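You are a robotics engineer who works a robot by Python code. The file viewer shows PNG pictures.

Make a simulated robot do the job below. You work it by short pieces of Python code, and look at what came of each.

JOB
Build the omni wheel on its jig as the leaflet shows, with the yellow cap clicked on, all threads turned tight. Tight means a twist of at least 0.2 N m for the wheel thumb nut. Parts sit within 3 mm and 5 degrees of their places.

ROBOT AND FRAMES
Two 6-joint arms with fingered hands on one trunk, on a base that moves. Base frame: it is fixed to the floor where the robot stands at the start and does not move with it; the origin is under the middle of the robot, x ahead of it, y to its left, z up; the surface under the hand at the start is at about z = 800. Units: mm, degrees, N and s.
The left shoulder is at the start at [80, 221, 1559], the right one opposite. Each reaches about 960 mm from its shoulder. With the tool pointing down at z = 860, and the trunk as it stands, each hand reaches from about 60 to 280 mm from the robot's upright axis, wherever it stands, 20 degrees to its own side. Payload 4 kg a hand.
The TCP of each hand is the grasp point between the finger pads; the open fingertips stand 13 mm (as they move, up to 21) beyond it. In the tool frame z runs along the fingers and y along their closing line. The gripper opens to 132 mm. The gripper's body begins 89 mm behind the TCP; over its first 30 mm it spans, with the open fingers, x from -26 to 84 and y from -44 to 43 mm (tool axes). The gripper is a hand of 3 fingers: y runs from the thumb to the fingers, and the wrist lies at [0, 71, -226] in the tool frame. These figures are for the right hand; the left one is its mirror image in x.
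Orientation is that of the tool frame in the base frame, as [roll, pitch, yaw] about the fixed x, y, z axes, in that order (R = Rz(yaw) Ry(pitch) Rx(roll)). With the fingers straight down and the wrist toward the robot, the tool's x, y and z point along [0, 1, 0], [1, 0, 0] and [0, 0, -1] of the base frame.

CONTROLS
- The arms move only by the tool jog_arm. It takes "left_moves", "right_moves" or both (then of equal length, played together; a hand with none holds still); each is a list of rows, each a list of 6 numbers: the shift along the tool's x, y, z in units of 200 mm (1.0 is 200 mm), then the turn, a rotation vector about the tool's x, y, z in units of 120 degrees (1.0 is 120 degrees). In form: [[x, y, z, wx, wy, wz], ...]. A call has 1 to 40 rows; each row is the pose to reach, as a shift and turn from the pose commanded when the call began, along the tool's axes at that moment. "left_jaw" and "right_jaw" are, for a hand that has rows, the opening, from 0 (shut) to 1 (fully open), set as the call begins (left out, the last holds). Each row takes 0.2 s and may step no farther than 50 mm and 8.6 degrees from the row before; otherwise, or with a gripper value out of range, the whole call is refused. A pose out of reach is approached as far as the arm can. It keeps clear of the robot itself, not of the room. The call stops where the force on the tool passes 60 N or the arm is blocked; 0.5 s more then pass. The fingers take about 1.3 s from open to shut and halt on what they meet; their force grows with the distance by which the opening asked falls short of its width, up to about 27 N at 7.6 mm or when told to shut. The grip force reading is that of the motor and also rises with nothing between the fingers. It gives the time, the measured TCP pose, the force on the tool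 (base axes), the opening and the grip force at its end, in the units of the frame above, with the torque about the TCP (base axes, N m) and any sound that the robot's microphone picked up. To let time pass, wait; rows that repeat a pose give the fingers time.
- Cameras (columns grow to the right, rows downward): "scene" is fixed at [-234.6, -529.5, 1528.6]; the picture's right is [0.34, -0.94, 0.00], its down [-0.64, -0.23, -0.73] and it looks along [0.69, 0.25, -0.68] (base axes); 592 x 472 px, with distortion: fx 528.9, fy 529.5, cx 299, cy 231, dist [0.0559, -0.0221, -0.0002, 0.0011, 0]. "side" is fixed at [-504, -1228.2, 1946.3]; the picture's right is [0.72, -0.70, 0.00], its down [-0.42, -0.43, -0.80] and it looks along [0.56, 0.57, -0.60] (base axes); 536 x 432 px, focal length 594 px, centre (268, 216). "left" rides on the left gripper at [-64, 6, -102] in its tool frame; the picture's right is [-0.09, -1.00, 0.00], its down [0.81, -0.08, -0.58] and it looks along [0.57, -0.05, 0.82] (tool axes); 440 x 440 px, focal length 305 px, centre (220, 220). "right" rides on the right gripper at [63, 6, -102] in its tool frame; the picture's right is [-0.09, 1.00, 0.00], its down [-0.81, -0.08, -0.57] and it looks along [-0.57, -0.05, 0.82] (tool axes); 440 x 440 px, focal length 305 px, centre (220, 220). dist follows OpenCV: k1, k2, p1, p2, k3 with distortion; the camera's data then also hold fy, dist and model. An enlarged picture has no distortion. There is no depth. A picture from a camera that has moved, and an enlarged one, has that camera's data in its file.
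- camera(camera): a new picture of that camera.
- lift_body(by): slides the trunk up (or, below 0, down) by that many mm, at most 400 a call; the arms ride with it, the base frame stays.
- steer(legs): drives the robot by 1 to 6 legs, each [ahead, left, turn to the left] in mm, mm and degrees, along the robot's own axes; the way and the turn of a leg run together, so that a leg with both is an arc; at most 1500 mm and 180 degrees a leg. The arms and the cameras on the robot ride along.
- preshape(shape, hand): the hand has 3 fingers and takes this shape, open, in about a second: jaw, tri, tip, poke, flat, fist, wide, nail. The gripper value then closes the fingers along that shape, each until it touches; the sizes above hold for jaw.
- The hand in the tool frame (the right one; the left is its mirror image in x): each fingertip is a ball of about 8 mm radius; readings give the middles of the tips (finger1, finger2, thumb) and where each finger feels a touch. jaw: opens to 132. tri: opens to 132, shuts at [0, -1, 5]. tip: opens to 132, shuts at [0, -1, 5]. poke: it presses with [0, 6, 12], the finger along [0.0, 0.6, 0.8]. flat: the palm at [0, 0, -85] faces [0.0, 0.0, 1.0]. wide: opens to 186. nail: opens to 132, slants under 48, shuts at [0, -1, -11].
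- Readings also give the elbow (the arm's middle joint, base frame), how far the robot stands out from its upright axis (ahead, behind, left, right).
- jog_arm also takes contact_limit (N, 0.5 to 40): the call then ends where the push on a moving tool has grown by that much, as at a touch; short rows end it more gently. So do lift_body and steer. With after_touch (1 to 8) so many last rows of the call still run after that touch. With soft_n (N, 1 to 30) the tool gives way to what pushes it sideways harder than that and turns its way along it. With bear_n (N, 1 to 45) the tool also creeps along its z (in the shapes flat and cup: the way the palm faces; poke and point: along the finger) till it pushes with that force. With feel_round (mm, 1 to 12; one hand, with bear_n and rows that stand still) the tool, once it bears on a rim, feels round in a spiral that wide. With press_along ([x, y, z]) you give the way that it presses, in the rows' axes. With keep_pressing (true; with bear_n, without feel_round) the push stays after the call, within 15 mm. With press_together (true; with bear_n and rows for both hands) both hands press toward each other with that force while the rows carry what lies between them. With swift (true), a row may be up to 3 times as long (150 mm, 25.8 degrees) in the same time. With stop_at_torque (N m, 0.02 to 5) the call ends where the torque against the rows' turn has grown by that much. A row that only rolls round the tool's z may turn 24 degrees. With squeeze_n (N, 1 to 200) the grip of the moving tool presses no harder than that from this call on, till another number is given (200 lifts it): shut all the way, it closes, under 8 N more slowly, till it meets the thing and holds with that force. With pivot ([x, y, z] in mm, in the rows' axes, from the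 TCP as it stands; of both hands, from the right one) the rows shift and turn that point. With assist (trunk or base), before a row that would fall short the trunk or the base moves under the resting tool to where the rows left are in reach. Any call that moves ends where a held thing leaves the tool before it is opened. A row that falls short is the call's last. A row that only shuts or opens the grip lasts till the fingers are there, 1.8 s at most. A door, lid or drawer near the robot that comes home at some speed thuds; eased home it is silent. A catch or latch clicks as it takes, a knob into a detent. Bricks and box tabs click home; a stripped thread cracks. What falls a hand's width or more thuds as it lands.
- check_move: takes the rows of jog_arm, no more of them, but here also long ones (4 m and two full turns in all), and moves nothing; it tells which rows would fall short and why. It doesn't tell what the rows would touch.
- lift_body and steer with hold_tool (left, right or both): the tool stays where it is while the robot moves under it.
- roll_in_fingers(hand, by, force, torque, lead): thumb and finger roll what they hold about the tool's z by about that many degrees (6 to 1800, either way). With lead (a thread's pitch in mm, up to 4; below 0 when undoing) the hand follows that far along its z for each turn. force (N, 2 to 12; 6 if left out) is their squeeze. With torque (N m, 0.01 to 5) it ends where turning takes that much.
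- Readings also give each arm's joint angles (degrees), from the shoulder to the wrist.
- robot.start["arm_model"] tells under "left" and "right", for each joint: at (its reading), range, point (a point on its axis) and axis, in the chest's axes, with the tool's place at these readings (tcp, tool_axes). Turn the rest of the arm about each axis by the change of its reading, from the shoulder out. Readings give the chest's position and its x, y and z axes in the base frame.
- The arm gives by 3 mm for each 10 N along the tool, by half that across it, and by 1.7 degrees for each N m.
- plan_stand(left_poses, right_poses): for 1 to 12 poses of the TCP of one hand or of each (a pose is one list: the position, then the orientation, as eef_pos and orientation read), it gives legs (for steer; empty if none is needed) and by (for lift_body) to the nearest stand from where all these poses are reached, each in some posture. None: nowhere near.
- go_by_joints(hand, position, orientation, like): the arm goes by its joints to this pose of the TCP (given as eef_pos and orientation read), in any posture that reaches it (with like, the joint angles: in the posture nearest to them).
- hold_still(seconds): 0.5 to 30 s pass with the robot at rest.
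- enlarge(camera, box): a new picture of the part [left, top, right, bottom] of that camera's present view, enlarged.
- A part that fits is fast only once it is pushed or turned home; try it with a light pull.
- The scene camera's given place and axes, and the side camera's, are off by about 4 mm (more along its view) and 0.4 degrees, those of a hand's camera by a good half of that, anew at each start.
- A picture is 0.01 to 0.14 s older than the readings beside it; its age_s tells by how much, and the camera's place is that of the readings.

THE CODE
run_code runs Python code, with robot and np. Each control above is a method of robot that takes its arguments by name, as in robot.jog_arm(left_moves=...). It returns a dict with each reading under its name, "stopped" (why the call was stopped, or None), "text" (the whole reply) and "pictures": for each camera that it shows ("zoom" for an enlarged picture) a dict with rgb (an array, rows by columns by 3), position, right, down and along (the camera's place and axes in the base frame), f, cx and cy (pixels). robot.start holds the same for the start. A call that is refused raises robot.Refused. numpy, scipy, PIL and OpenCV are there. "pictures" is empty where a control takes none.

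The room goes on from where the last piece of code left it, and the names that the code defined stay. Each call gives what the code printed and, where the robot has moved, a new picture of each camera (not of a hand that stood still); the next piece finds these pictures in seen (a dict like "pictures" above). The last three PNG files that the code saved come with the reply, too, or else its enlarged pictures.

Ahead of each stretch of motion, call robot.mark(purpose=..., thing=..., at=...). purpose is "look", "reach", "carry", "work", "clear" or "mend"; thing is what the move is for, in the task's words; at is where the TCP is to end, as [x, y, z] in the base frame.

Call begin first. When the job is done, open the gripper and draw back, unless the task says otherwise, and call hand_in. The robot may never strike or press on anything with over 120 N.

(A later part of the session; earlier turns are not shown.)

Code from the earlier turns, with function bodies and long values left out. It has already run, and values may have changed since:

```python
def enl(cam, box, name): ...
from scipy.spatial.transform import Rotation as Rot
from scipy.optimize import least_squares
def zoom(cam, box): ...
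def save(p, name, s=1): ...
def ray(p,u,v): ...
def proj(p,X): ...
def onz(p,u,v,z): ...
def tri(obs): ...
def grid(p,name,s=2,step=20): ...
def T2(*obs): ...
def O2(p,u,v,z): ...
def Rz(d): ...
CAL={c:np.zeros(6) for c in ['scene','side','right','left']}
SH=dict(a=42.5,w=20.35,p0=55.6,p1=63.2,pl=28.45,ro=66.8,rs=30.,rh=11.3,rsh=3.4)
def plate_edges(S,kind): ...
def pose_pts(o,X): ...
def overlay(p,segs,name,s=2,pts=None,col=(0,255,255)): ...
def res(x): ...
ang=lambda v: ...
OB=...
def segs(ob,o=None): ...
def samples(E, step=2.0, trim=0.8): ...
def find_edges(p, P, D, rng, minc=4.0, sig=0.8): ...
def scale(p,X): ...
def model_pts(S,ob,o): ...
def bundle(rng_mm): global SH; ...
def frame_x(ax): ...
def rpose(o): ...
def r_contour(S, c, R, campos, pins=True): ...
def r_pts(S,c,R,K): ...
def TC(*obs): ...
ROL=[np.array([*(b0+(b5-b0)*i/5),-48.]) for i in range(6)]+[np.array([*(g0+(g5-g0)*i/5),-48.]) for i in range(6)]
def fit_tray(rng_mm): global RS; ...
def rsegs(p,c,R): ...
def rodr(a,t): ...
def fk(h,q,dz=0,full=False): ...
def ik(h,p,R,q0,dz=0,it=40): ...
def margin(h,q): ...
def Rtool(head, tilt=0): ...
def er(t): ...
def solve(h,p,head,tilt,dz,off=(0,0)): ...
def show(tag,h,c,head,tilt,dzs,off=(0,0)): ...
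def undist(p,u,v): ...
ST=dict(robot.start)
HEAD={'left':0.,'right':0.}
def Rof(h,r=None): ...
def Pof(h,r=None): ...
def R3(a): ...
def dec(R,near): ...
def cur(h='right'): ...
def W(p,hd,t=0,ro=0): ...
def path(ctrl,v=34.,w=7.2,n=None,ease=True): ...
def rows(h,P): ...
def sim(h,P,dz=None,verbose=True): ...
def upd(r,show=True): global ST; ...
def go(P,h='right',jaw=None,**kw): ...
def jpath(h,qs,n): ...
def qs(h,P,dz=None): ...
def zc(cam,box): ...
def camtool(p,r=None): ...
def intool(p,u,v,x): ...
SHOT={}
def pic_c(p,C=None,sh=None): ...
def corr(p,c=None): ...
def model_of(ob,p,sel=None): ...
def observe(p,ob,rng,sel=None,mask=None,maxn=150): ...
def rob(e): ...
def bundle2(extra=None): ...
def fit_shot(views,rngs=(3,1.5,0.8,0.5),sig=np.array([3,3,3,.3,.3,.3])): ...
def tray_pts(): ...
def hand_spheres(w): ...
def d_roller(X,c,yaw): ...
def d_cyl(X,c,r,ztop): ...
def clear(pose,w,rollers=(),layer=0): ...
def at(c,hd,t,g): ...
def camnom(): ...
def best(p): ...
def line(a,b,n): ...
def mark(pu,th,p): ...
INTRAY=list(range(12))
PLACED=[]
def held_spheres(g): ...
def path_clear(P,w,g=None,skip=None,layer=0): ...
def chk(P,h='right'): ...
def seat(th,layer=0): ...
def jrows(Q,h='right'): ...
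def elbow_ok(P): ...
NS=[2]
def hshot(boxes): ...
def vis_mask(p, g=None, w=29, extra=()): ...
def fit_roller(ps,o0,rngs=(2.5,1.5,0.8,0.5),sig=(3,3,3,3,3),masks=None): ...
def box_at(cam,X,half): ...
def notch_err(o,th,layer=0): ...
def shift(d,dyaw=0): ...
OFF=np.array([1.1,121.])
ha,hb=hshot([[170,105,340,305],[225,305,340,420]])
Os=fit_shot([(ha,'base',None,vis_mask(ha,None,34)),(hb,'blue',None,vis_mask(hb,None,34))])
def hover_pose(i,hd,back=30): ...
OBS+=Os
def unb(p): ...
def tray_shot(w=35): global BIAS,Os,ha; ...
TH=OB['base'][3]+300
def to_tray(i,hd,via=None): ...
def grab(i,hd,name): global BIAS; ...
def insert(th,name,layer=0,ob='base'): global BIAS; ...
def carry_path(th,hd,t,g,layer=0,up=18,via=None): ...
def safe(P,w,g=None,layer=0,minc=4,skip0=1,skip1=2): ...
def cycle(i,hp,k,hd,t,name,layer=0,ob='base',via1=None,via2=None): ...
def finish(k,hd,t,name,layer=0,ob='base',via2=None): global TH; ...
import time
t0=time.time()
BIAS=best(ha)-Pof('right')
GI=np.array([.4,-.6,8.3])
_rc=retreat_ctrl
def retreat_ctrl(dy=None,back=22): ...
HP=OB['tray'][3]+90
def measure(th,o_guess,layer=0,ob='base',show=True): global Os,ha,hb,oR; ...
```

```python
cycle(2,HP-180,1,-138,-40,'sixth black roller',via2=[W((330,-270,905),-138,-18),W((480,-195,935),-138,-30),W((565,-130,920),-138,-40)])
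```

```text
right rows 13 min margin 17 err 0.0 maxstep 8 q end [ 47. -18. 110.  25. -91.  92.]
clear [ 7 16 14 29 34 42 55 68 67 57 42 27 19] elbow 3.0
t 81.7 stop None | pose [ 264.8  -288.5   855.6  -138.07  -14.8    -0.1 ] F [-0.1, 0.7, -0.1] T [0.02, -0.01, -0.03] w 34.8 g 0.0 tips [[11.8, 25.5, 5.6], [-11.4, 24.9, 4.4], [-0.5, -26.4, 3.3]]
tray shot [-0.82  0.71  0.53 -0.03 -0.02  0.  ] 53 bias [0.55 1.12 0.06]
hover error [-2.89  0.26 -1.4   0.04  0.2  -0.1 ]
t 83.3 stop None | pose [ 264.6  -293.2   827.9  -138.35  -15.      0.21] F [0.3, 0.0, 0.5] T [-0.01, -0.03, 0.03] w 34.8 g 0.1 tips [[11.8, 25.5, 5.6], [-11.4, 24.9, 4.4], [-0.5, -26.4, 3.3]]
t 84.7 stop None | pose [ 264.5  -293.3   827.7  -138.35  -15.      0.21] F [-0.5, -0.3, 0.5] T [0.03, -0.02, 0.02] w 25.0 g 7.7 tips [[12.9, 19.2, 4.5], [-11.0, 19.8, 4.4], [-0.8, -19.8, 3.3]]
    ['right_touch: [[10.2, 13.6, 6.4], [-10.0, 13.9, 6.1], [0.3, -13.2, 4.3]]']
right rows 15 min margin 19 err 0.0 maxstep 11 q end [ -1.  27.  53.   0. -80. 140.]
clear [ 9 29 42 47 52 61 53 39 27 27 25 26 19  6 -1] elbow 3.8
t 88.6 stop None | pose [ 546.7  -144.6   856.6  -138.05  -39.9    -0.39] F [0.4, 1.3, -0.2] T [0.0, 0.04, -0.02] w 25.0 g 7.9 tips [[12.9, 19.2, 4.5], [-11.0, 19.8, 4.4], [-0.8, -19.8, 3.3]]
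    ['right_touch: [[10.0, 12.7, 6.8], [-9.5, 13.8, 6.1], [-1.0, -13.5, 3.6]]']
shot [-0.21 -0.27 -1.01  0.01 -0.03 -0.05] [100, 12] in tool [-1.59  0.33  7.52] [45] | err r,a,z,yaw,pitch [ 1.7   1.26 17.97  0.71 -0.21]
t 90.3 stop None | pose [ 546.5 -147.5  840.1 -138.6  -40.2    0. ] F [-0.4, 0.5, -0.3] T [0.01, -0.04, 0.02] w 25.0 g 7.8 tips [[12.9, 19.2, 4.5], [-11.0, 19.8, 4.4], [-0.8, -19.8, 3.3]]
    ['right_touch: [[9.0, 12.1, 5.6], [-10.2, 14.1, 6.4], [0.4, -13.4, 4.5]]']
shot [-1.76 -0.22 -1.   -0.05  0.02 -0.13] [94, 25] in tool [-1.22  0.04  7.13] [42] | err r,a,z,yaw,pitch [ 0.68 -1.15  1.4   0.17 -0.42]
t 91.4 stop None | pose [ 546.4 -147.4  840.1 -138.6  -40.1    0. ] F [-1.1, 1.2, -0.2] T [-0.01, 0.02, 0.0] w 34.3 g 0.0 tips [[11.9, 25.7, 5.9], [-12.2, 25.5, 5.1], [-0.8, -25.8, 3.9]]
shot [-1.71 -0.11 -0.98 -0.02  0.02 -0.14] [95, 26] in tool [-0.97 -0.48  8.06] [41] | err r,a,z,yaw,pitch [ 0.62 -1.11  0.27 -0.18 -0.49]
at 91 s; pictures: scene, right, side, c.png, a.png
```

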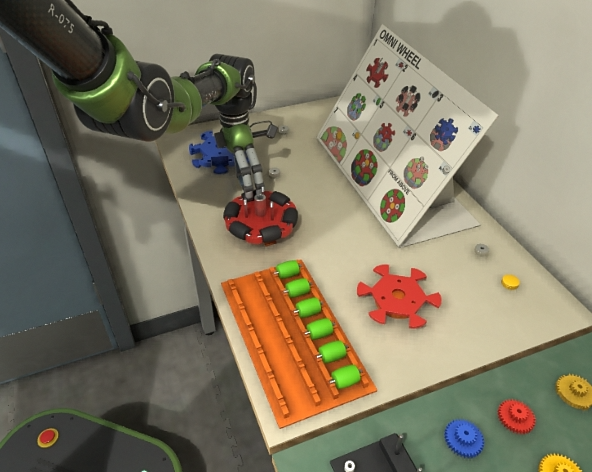

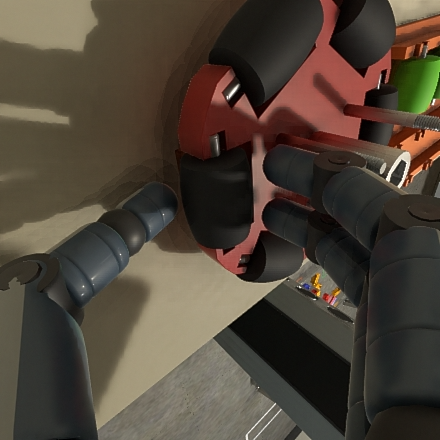

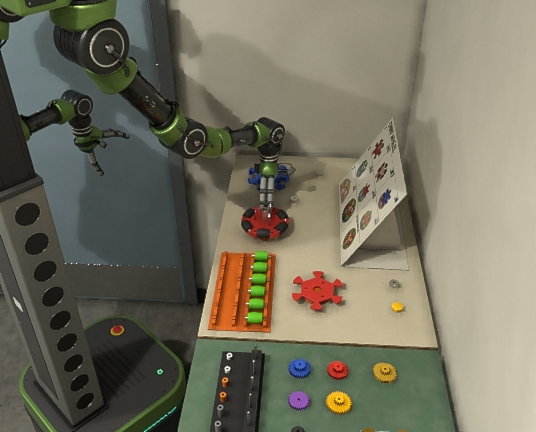

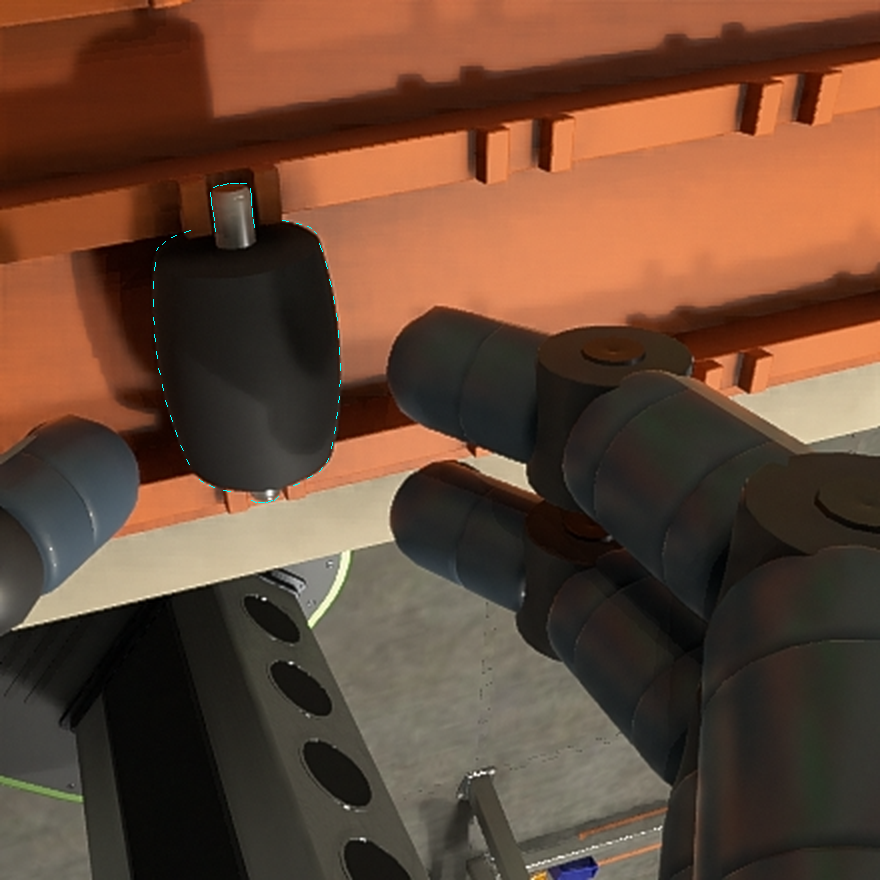

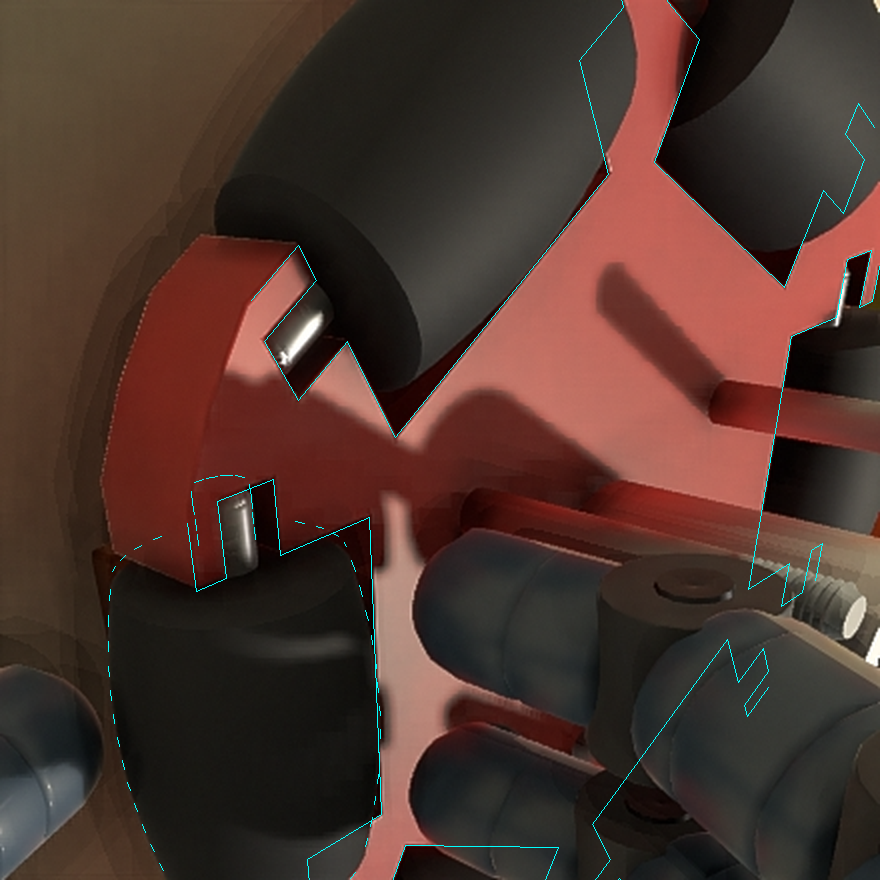

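```python
sj2=zc('scene',[212,172,308,252]); dj2=zc('side',[228,188,303,252])
sg=[];sg2=[]
for c,y in PLACED:
    o,sdv,n=fit_roller([sj2,dj2],np.r_[c,y,0],rngs=(1.2,.8,.5),sig=(1.5,1.5,1.5,1.5,1.5)); print(round(y-90),notch_err(o,y-90),n)
    sg+=rsegs(sj2,*rpose(o)); sg2+=rsegs(dj2,*rpose(o))
overlay(sj2,sg,'a.png'); overlay(dj2,sg2,'b.png')
def show2(tag,p,head,tilt,dzs,off=None):
    s=tag.ljust(14)
    for dz in dzs:
        q,e=solve('right',p,head,tilt,dz,OFF if off is None else off); s+=' | '+' '.join('%4d'%v for v in q)+' e%3d m%3d'%(e,margin('right',q).min())
    print(s)
bl=OB['blue']; print(bl)
for hd in (-125.2,-65.2): show2('blue %d'%hd,bl[:3]+[0,0,-4],hd,0,(-110,-150,-190))
for hd in (-78.3,-138.3):
    for z in (860,925): show2('jig %d %d'%(hd,z),[*OB['base'][:2],z],hd,0,(-70,-110,-150))
```

```text
-18 [ 0.01 -0.02 -0.57 -0.03  0.18] [37, 27]
282 [-0.29 -0.01 -0.48 -0.28  0.26] [38, 36]
162 [ 0.12 -0.86 -0.34 -0.02  0.14] [47, 40]
222 [-0.01 -0.95 -0.02 -0.82  0.8 ] [51, 64]
102 [ 0.38 -0.3  -0.5   0.28  0.12] [35, 34]
42 [-0.21 -0.06 -0.05  0.14 -0.05] [32, 40]
[700.5   -0.32 827.93 -35.21]
blue -125      |   -4   38   36   38  -53  111 e  0 m 34 |   -4   34   49   34  -61  118 e  0 m 47 |   -4   33   58   32  -67  123 e  0 m 47
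blue -65       |   -3   49   19   34  -86   60 e 46 m 17 |   -3   52   17   35  -87   61 e 26 m 15 |   -3   52   24   36  -92   64 e  4 m 22
jig -78 860    |   20   12   75   35 -108   63 e  0 m  6 |   20   12   83   36 -114   67 e  0 m  0 |   20   12   89   38 -119   72 e  0 m -4
jig -78 925    |   20   12   87   37 -117   70 e  0 m -2 |   20   13   92   40 -122   75 e  0 m -7 |   20   14   97   43 -127   80 e  0 m-12
jig -138 860   |   20    1   89   36  -73  112 e  0 m 41 |   20    1   96   35  -79  116 e  0 m 35 |   20    1  102   34  -84  120 e  0 m 30
jig -138 925   |   20    1  100   35  -82  119 e  0 m 32 |   20    2  106   34  -87  122 e  0 m 27 |   20    4  111   34  -93  126 e  0 m 21
at 91 s; pictures: a.png, b.png
```

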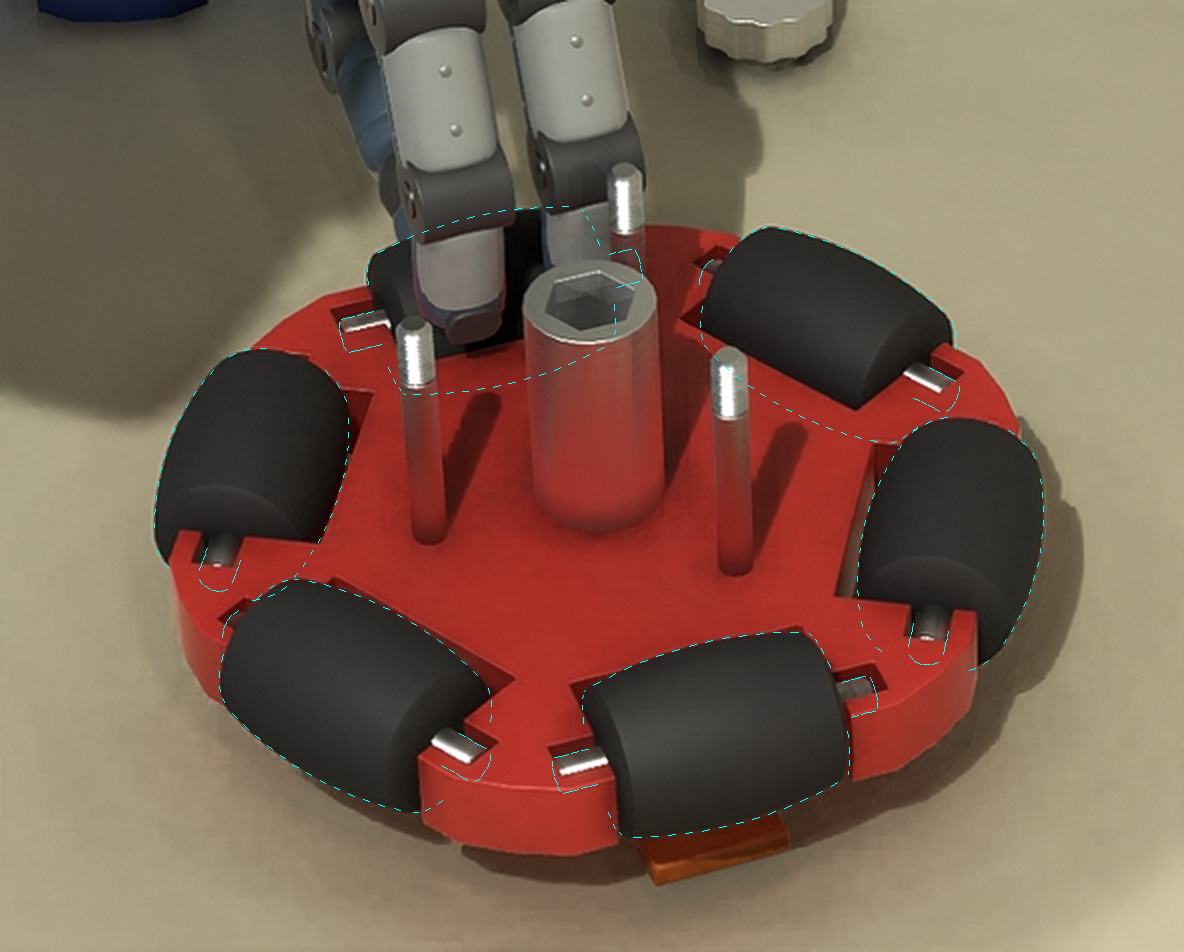

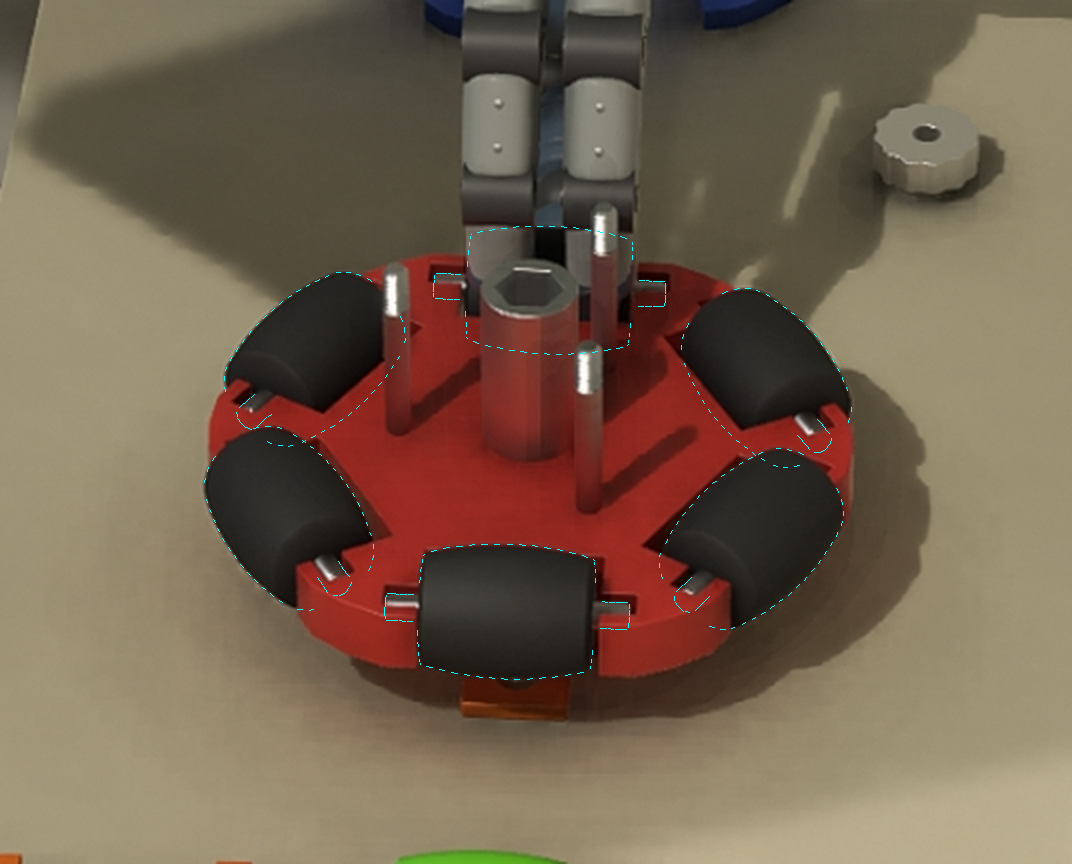

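```python
bl=OB['blue']; HB=bl[3]+30-120; print(HB)
rc=retreat_ctrl(); hv=unb(W([bl[0],bl[1],892],HB,0))
P=path(rc+[rc[-1]+[15,12,35,0,3,0],W((650,-50,905),HB-3,-10),hv],v=30)
assert safe(P,35)
mark('reach','blue plate',W([bl[0],bl[1],822],HB,0))
r=go(P)
r=upd(robot.preshape(shape='wide',hand='right'))
r=upd(robot.lift_body(by=-40)); DZ=-110.
ha,=hshot([[60,0,400,340]])
print(ST['right_fingertips'])
```

```text
-125.21046393959273
right rows 10 min margin 31 err 0.0 maxstep 6 q end [ -4.  35.  47.  35. -59. 117.]
clear [ 4 16 42 60 72 76 77 77 75 74] elbow 77.5
t 94.0 stop None | pose [ 698.3   -1.6  892.4 -125.4   -0.1    0.1] F [0.3, -0.6, -1.1] T [-0.01, 0.01, 0.01] w 34.7 g 0.2 tips [[11.7, 25.4, 6.2], [-12.2, 25.5, 5.1], [0.4, -27.4, 4.5]]
t 94.9 stop None | pose [ 698.7   -1.8  892.5 -125.5   -0.     0.1] F [0.2, -0.9, 0.1] T [0.03, -0.01, 0.02] w 185.0 g 0.0 tips [[12.0, 100.0, -12.1], [-11.9, 99.8, -11.6], [-0.5, -101.5, -12.5]]
t 95.9 stop None | pose [ 699.6   -2.   852.7 -125.5   -0.1    0.1] F [-0.1, -0.9, 0.1] T [-0.01, -0.02, 0.02] w 185.0 g 0.1 tips [[11.5, 101.3, -12.1], [-12.4, 101.9, -12.2], [0.0, -103.2, -13.8]]
[[11.5, 101.3, -12.1], [-12.4, 101.9, -12.2], [0.0, -103.2, -13.8]]
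at 96 s; pictures: scene, right, left, side, 187_zoom.png
```

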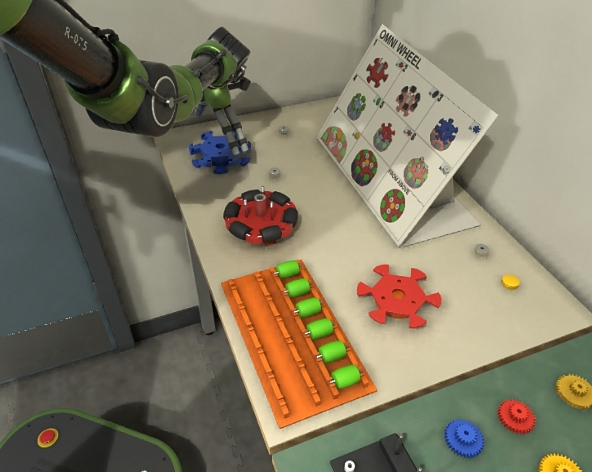

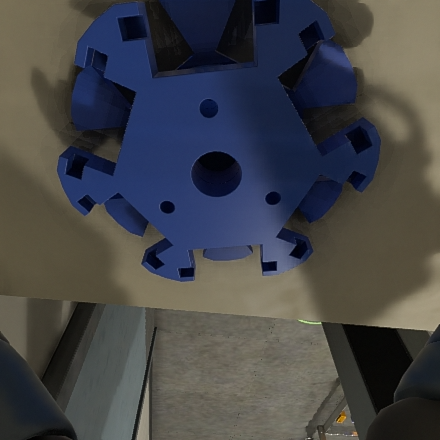

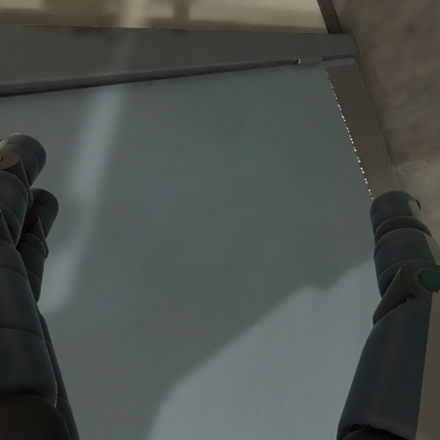

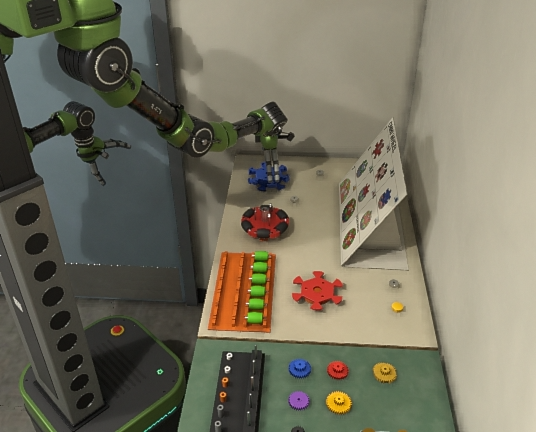

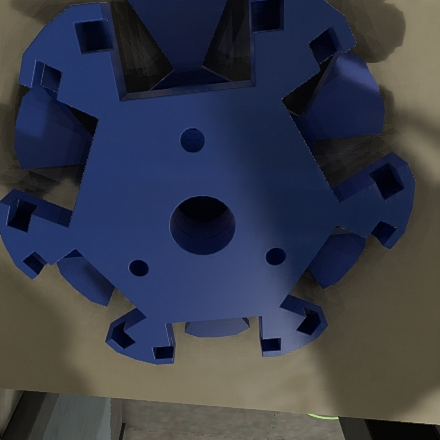

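```python
ha,=hshot([[50,0,390,300]])
Os=fit_shot([(ha,'blue',None,None)]); OBS+=Os; print(SHOT[NS[0]])
sd=bundle2(); BIAS=best(ha)-Pof('right'); bl=OB['blue']; HB=bl[3]+30-120; print(bl,OB['base'],BIAS)
overlay(ha,segs('blue'),'a.png')
tg=W(np.array([bl[0],bl[1],bl[2]-5.5])+0.5*er(HB),HB,0)
r=go(path([cur(),unb(tg+[0,0,15,0,0,0]),unb(tg)],n=5),jaw=160/186,contact_limit=6)
ha,=hshot([[0,0,440,440]]); Os=fit_shot([(ha,'blue',None,None)]); BIAS=best(ha)-Pof('right')
print('plate in tool',Rof('right').T@(bl[:3]-best(ha)))
tips=best(ha)+np.array(ST['right_fingertips'])@Rof('right').T
overlay(ha,segs('blue'),'a.png',pts=tips)
sa=zc('scene',[175,95,285,185]); overlay(sa,segs('blue'),'b.png',pts=tips)
da=zc('side',[230,130,315,200]); overlay(da,segs('blue'),'c.png',pts=tips)
```

```text
[ 1.17 -0.29 -0.59 -0.11  0.09 -0.12]
[700.47   0.04 827.96 -35.21] [ 498.37 -189.56  836.99  -18.34] [0.15 1.44 0.63]
t 98.0 stop None | pose [ 699.3   -1.1  821.8 -124.9    0.1   -0.4] F [-0.2, 0.3, -0.3] T [0.0, 0.02, -0.02] w 162.3 g 0.0 tips [[12.2, 88.0, -3.2], [-12.6, 88.7, -3.4], [0.2, -88.7, -5.9]]
plate in tool [-0.05 -1.41 -5.99]
at 98 s; pictures: scene, right, side, a.png, b.png, c.png
```

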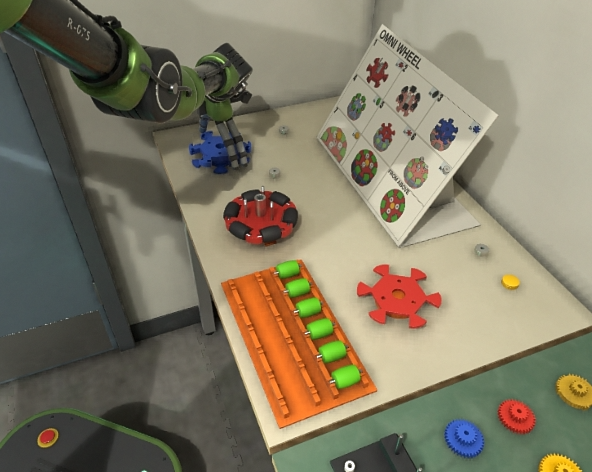

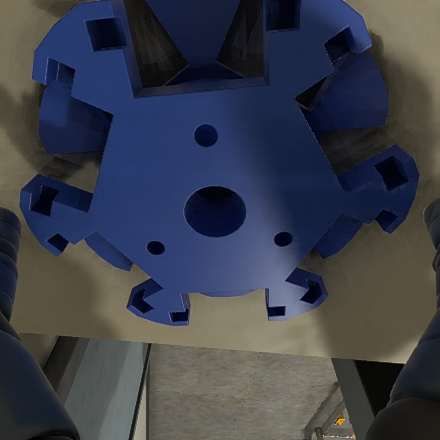

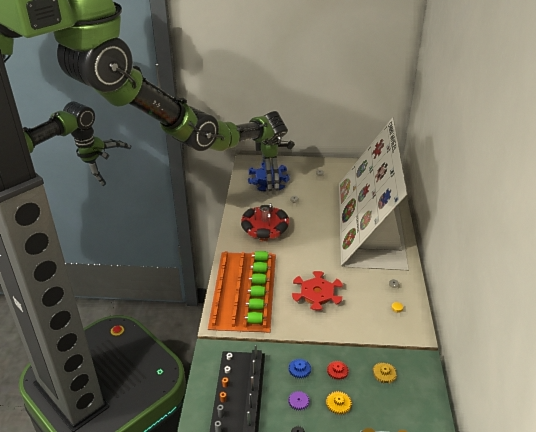

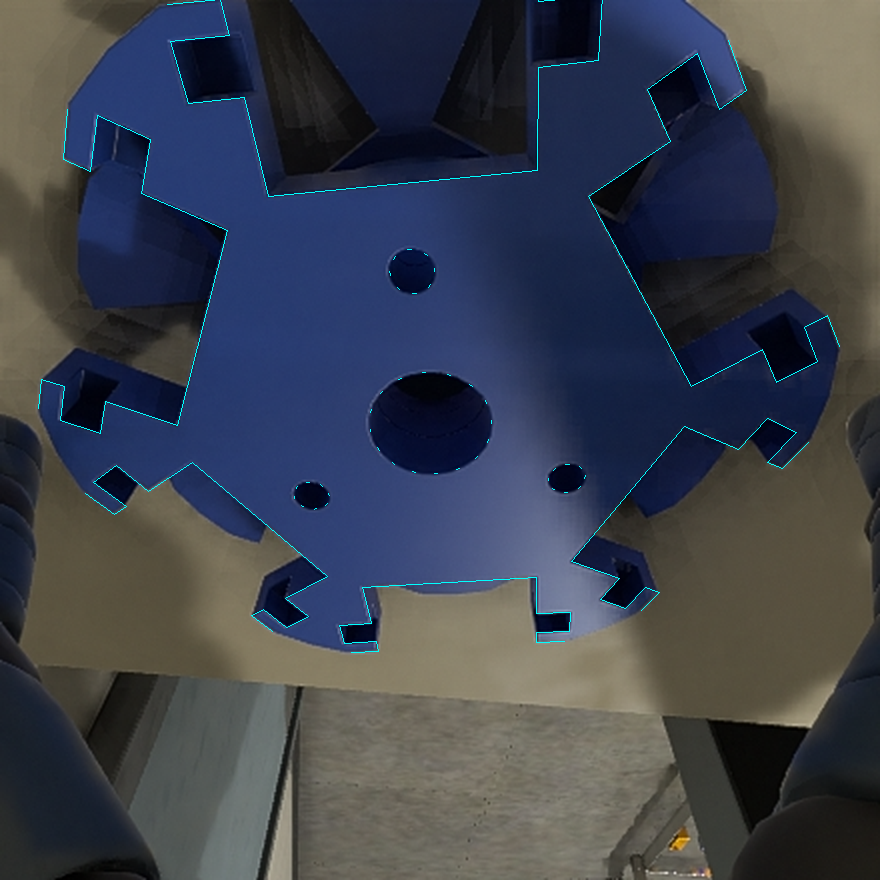

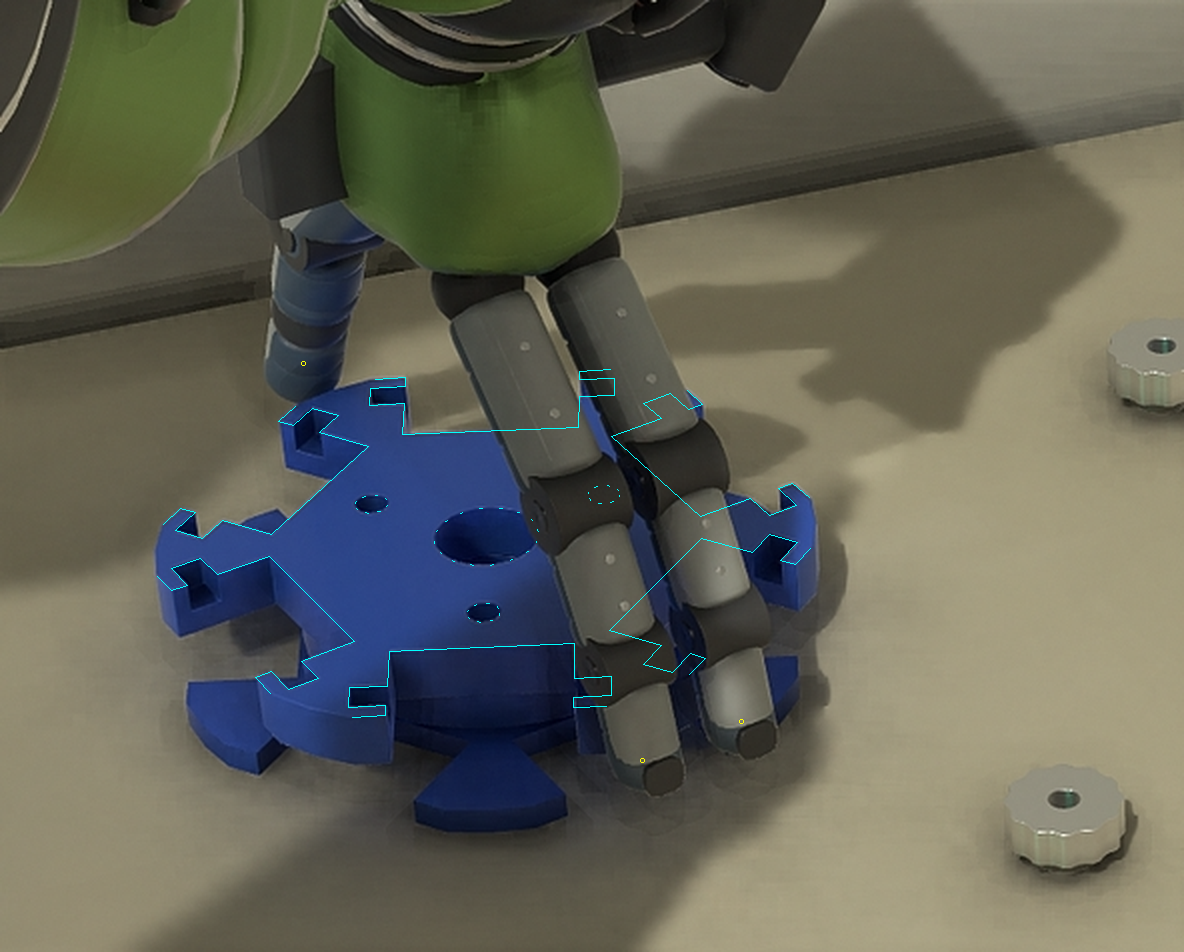

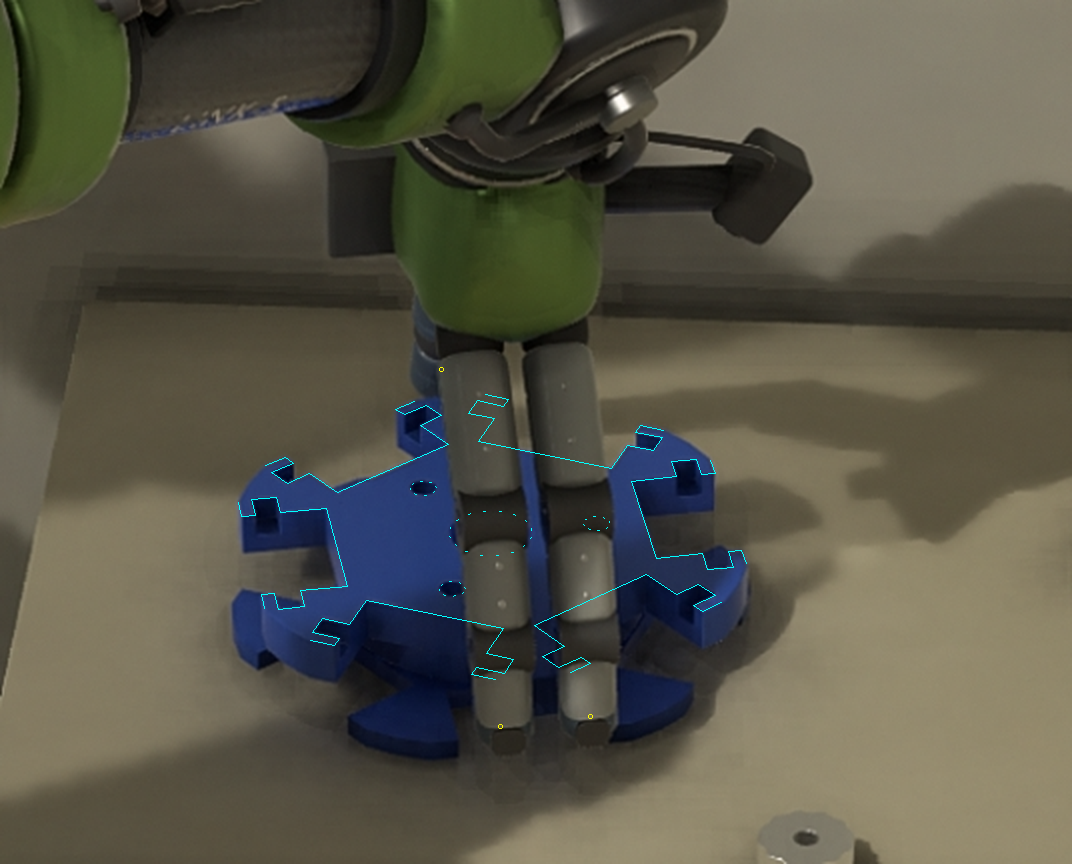

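```python
r=upd(robot.jog_arm(right_moves=[[0]*6],right_jaw=0,squeeze_n=16))
assert 135<ST['right_width']<152
mark('carry','blue plate',W([*OB['base'][:2],859],-78,0))
r=upd(robot.lift_body(by=90)); DZ=-20.
def fit_obj(ps,ob,o0,masks=None,rngs=(2.5,1.2,.7,.5),sig=(3,3,3,3,3,3)):
    o0=np.array(o0,float); o=o0.copy(); P,D=model_pts(SH,'top' if ob[:3]=='top' else 'blue',np.zeros(4))
    for rg in rngs:
        M=[]
        for j,p in enumerate(ps):
            Pw=pose_pts(o,P); q=corr(p); sc_=q['f']/np.maximum((Pw-q['position'])@q['along'],1)
            ok,uv,nn=find_edges(p,Pw,pose_pts(o,D)-o[:3],max(1.5,rg*np.median(sc_)))
            if masks and masks[j]: ok&=masks[j](Pw,None)
            M.append((q,P[ok],uv[ok],nn[ok],sc_[ok]))
        def res(x): return np.concatenate([(x-o0)/np.array(sig)]+[0.4*rob(((proj(q,pose_pts(x,Pm))-uv)*nn).sum(1)/s_/(0.4*rg)) for q,Pm,uv,nn,s_ in M])
        s=least_squares(res,o); o=s.x
    return o,np.sqrt(np.diag(np.linalg.inv(s.jac.T@s.jac))),[len(m[1]) for m in M]
ha,=hshot([[0,0,440,440]]); b=best(ha)
o,sdv,n=fit_obj([ha],'blue',np.r_[b+Rof('right')@[0,-.5,-6],bl[3],0,0]); print(o,sdv,n,'in tool',Rof('right').T@(o[:3]-b))
overlay(ha,segs('blue',o),'a.png')
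```

```text
t 99.5 stop None | pose [ 699.6   -0.7  823.6 -124.9    0.3   -0.3] F [0.2, 0.1, 3.4] T [0.13, -0.13, 0.07] w 145.9 g 16.6 tips [[12.2, 78.7, 2.6], [-12.4, 77.8, 2.8], [-0.5, -81.6, -0.4]]
    ['right_touch: [[8.8, 71.2, -4.4], [-10.5, 71.4, -5.7], [0.6, -75.6, -4.0]]']
t 101.4 stop None | pose [ 699.9   -1.6  910.9 -125.     0.2   -0.4] F [-0.5, 0.2, -2.0] T [-0.03, 0.03, 0.0] w 146.2 g 16.3 tips [[11.8, 76.8, 2.9], [-11.9, 76.9, 3.0], [-0.5, -81.6, -0.4]]
    ['right_touch: [[8.6, 71.8, -4.2], [-9.6, 70.8, -4.9], [0.5, -75.5, -3.2]]']
[702.49  -0.08 917.26 -35.47  -0.53   1.42] [0.06 0.07 0.1  0.07 0.12 0.12] [340] in tool [ 0.07 -1.11 -4.09]
at 101 s; pictures: scene, right, left, side, a.png
```

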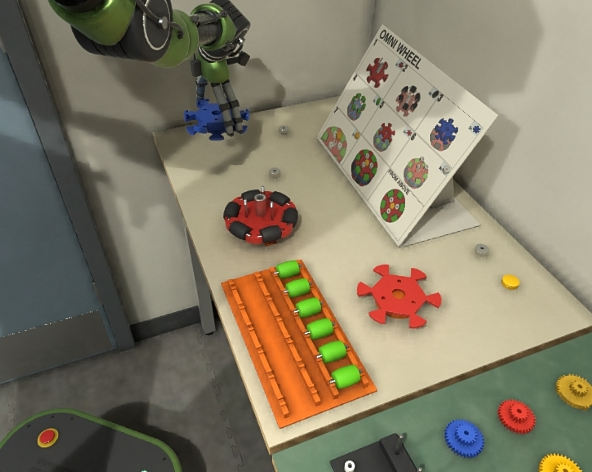

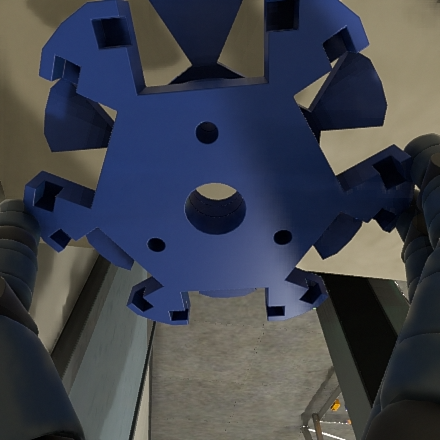

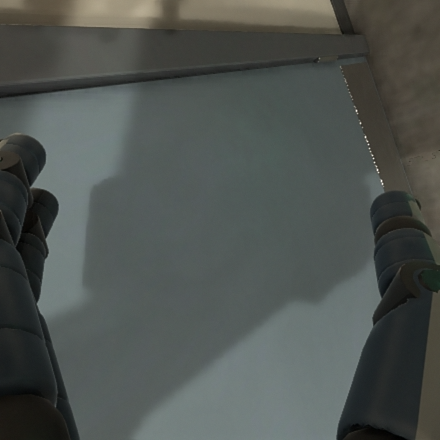

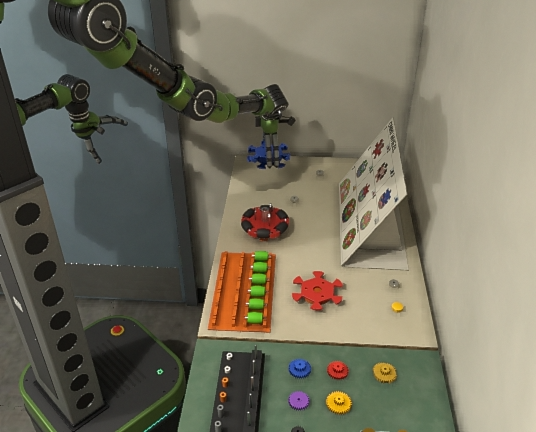

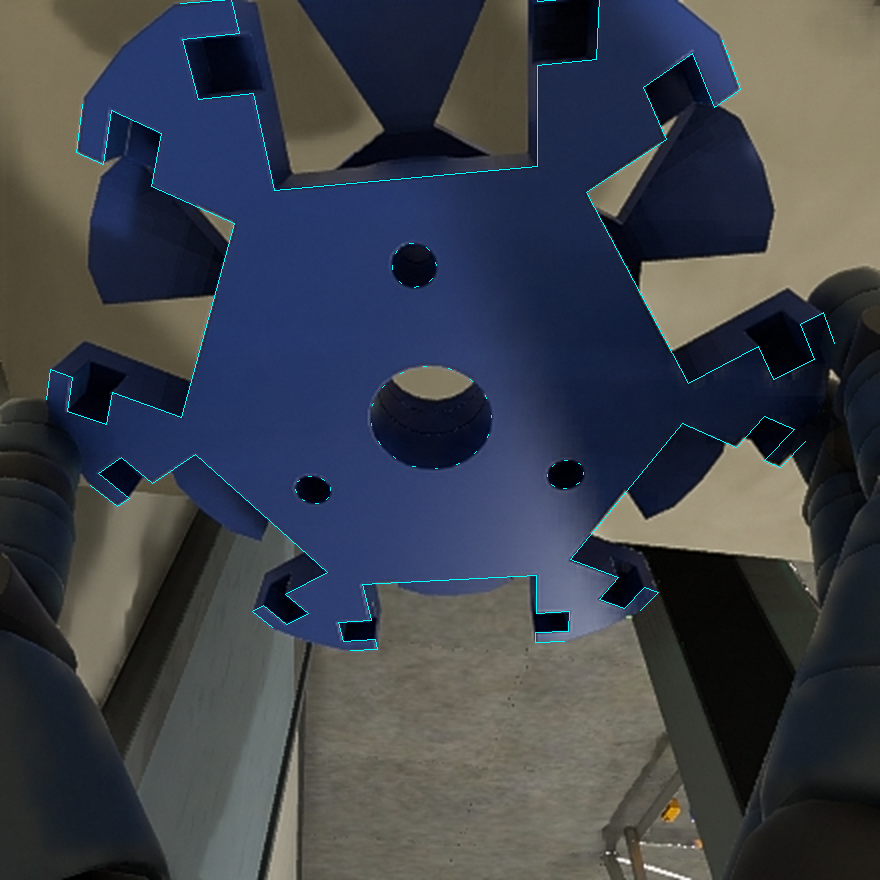

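```python
sa=zc('scene',box_at('scene',o[:3],42)); da=zc('side',box_at('side',o[:3],36))
def occl(p,w): 
    S=hand_spheres(w); S[:,1]=np.where(S[:,2]>-80,S[:,1],S[:,1]); X=S[:,:3]@Rof('right').T+Pof('right'); r=S[:,3]+3
    def m(Pw,u):
        C=corr(p)['position']; D=Pw-C; L=np.linalg.norm(D,axis=1); D=D/L[:,None]; V=X-C; t=D@V.T; d2=(V**2).sum(1)[None]-t**2
        return ~((d2<r[None]**2)&(t<L[:,None]+1)&(t>0)).any(1)
    return m
o2,sdv,n=fit_obj([sa,da],'blue',o,[occl(sa,146),occl(da,146)]); print('fixed cams',o2,sdv,n)
def Ro(o): return Rot.from_euler('xyz',[o[4],o[5],o[3]],degrees=True).as_matrix()
def pose_for(o,pt,yaw):
    # TCP pose (in readings) that takes the held part from pose o to level at pt with this yaw
    dR=Rz(yaw)@Ro(o).T; Rn=dR@Rof('right'); hd=HEAD['right']+((yaw-o[3]+180)%360-180)
    return np.r_[np.array(pt)+dR@(Pof('right')-o[:3]),dec(Rn,hd)]
om=np.r_[o2[:3],(o[3:]+o2[3:])/2]
JB=OB['base']; YB=JB[3]+30
tg=pose_for(om,[JB[0],JB[1],919],YB); c=cur(); print(tg)
P=path([c,(c+tg)/2+[0,0,12,0,0,0],tg],v=26,w=5)
sim('right',P)
if chk(P):
    r=go(P)
    guess=np.r_[Pof('right')+Rof('right')@[0,-1,-4],YB,0,0]
    sa=zc('scene',box_at('scene',guess[:3]-[0,0,25],46)); da=zc('side',box_at('side',guess[:3]-[0,0,25],38))
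    o2,sdv,n=fit_obj([sa,da],'blue',guess,[occl(sa,146),occl(da,146)]); print('fixed cams',o2,sdv,n,'jig',JB,YB)
    overlay(sa,list(segs('blue',o2))+list(segs('base')),'b.png'); overlay(da,list(segs('blue',o2))+list(segs('base')),'c.png')
```

```text
fixed cams [701.18  -0.06 915.56 -35.47  -0.55   1.51] [0.32 0.25 0.24 0.1  0.07 0.08] [209, 199]
[ 498.73 -191.47  914.31  -77.87    0.73    1.07]
right rows 13 min margin 6 err 0.0 maxstep 7 q end [  21.   13.   77.   36. -109.   63.]
t 104.6 stop None | pose [ 496.9  -192.2   916.    -78.09    0.4     0.9 ] F [0.7, 0.1, -2.8] T [-0.03, 0.0, 0.0] w 145.4 g 15.7 tips [[11.8, 76.8, 2.9], [-11.8, 76.4, 4.1], [-0.5, -81.6, -0.4]]
    ['right_touch: [[9.6, 70.8, -4.5], [-9.2, 71.0, -3.7], [0.3, -74.5, -2.3]]']
fixed cams [ 497.88 -190.24  918.72   11.23   -0.25   -1.4 ] [0.19 0.13 0.17 0.07 0.08 0.07] [320, 258] jig [ 498.37 -189.56  836.99  -18.34] 11.660991086161793
at 105 s; pictures: scene, right, side, b.png, c.png
```

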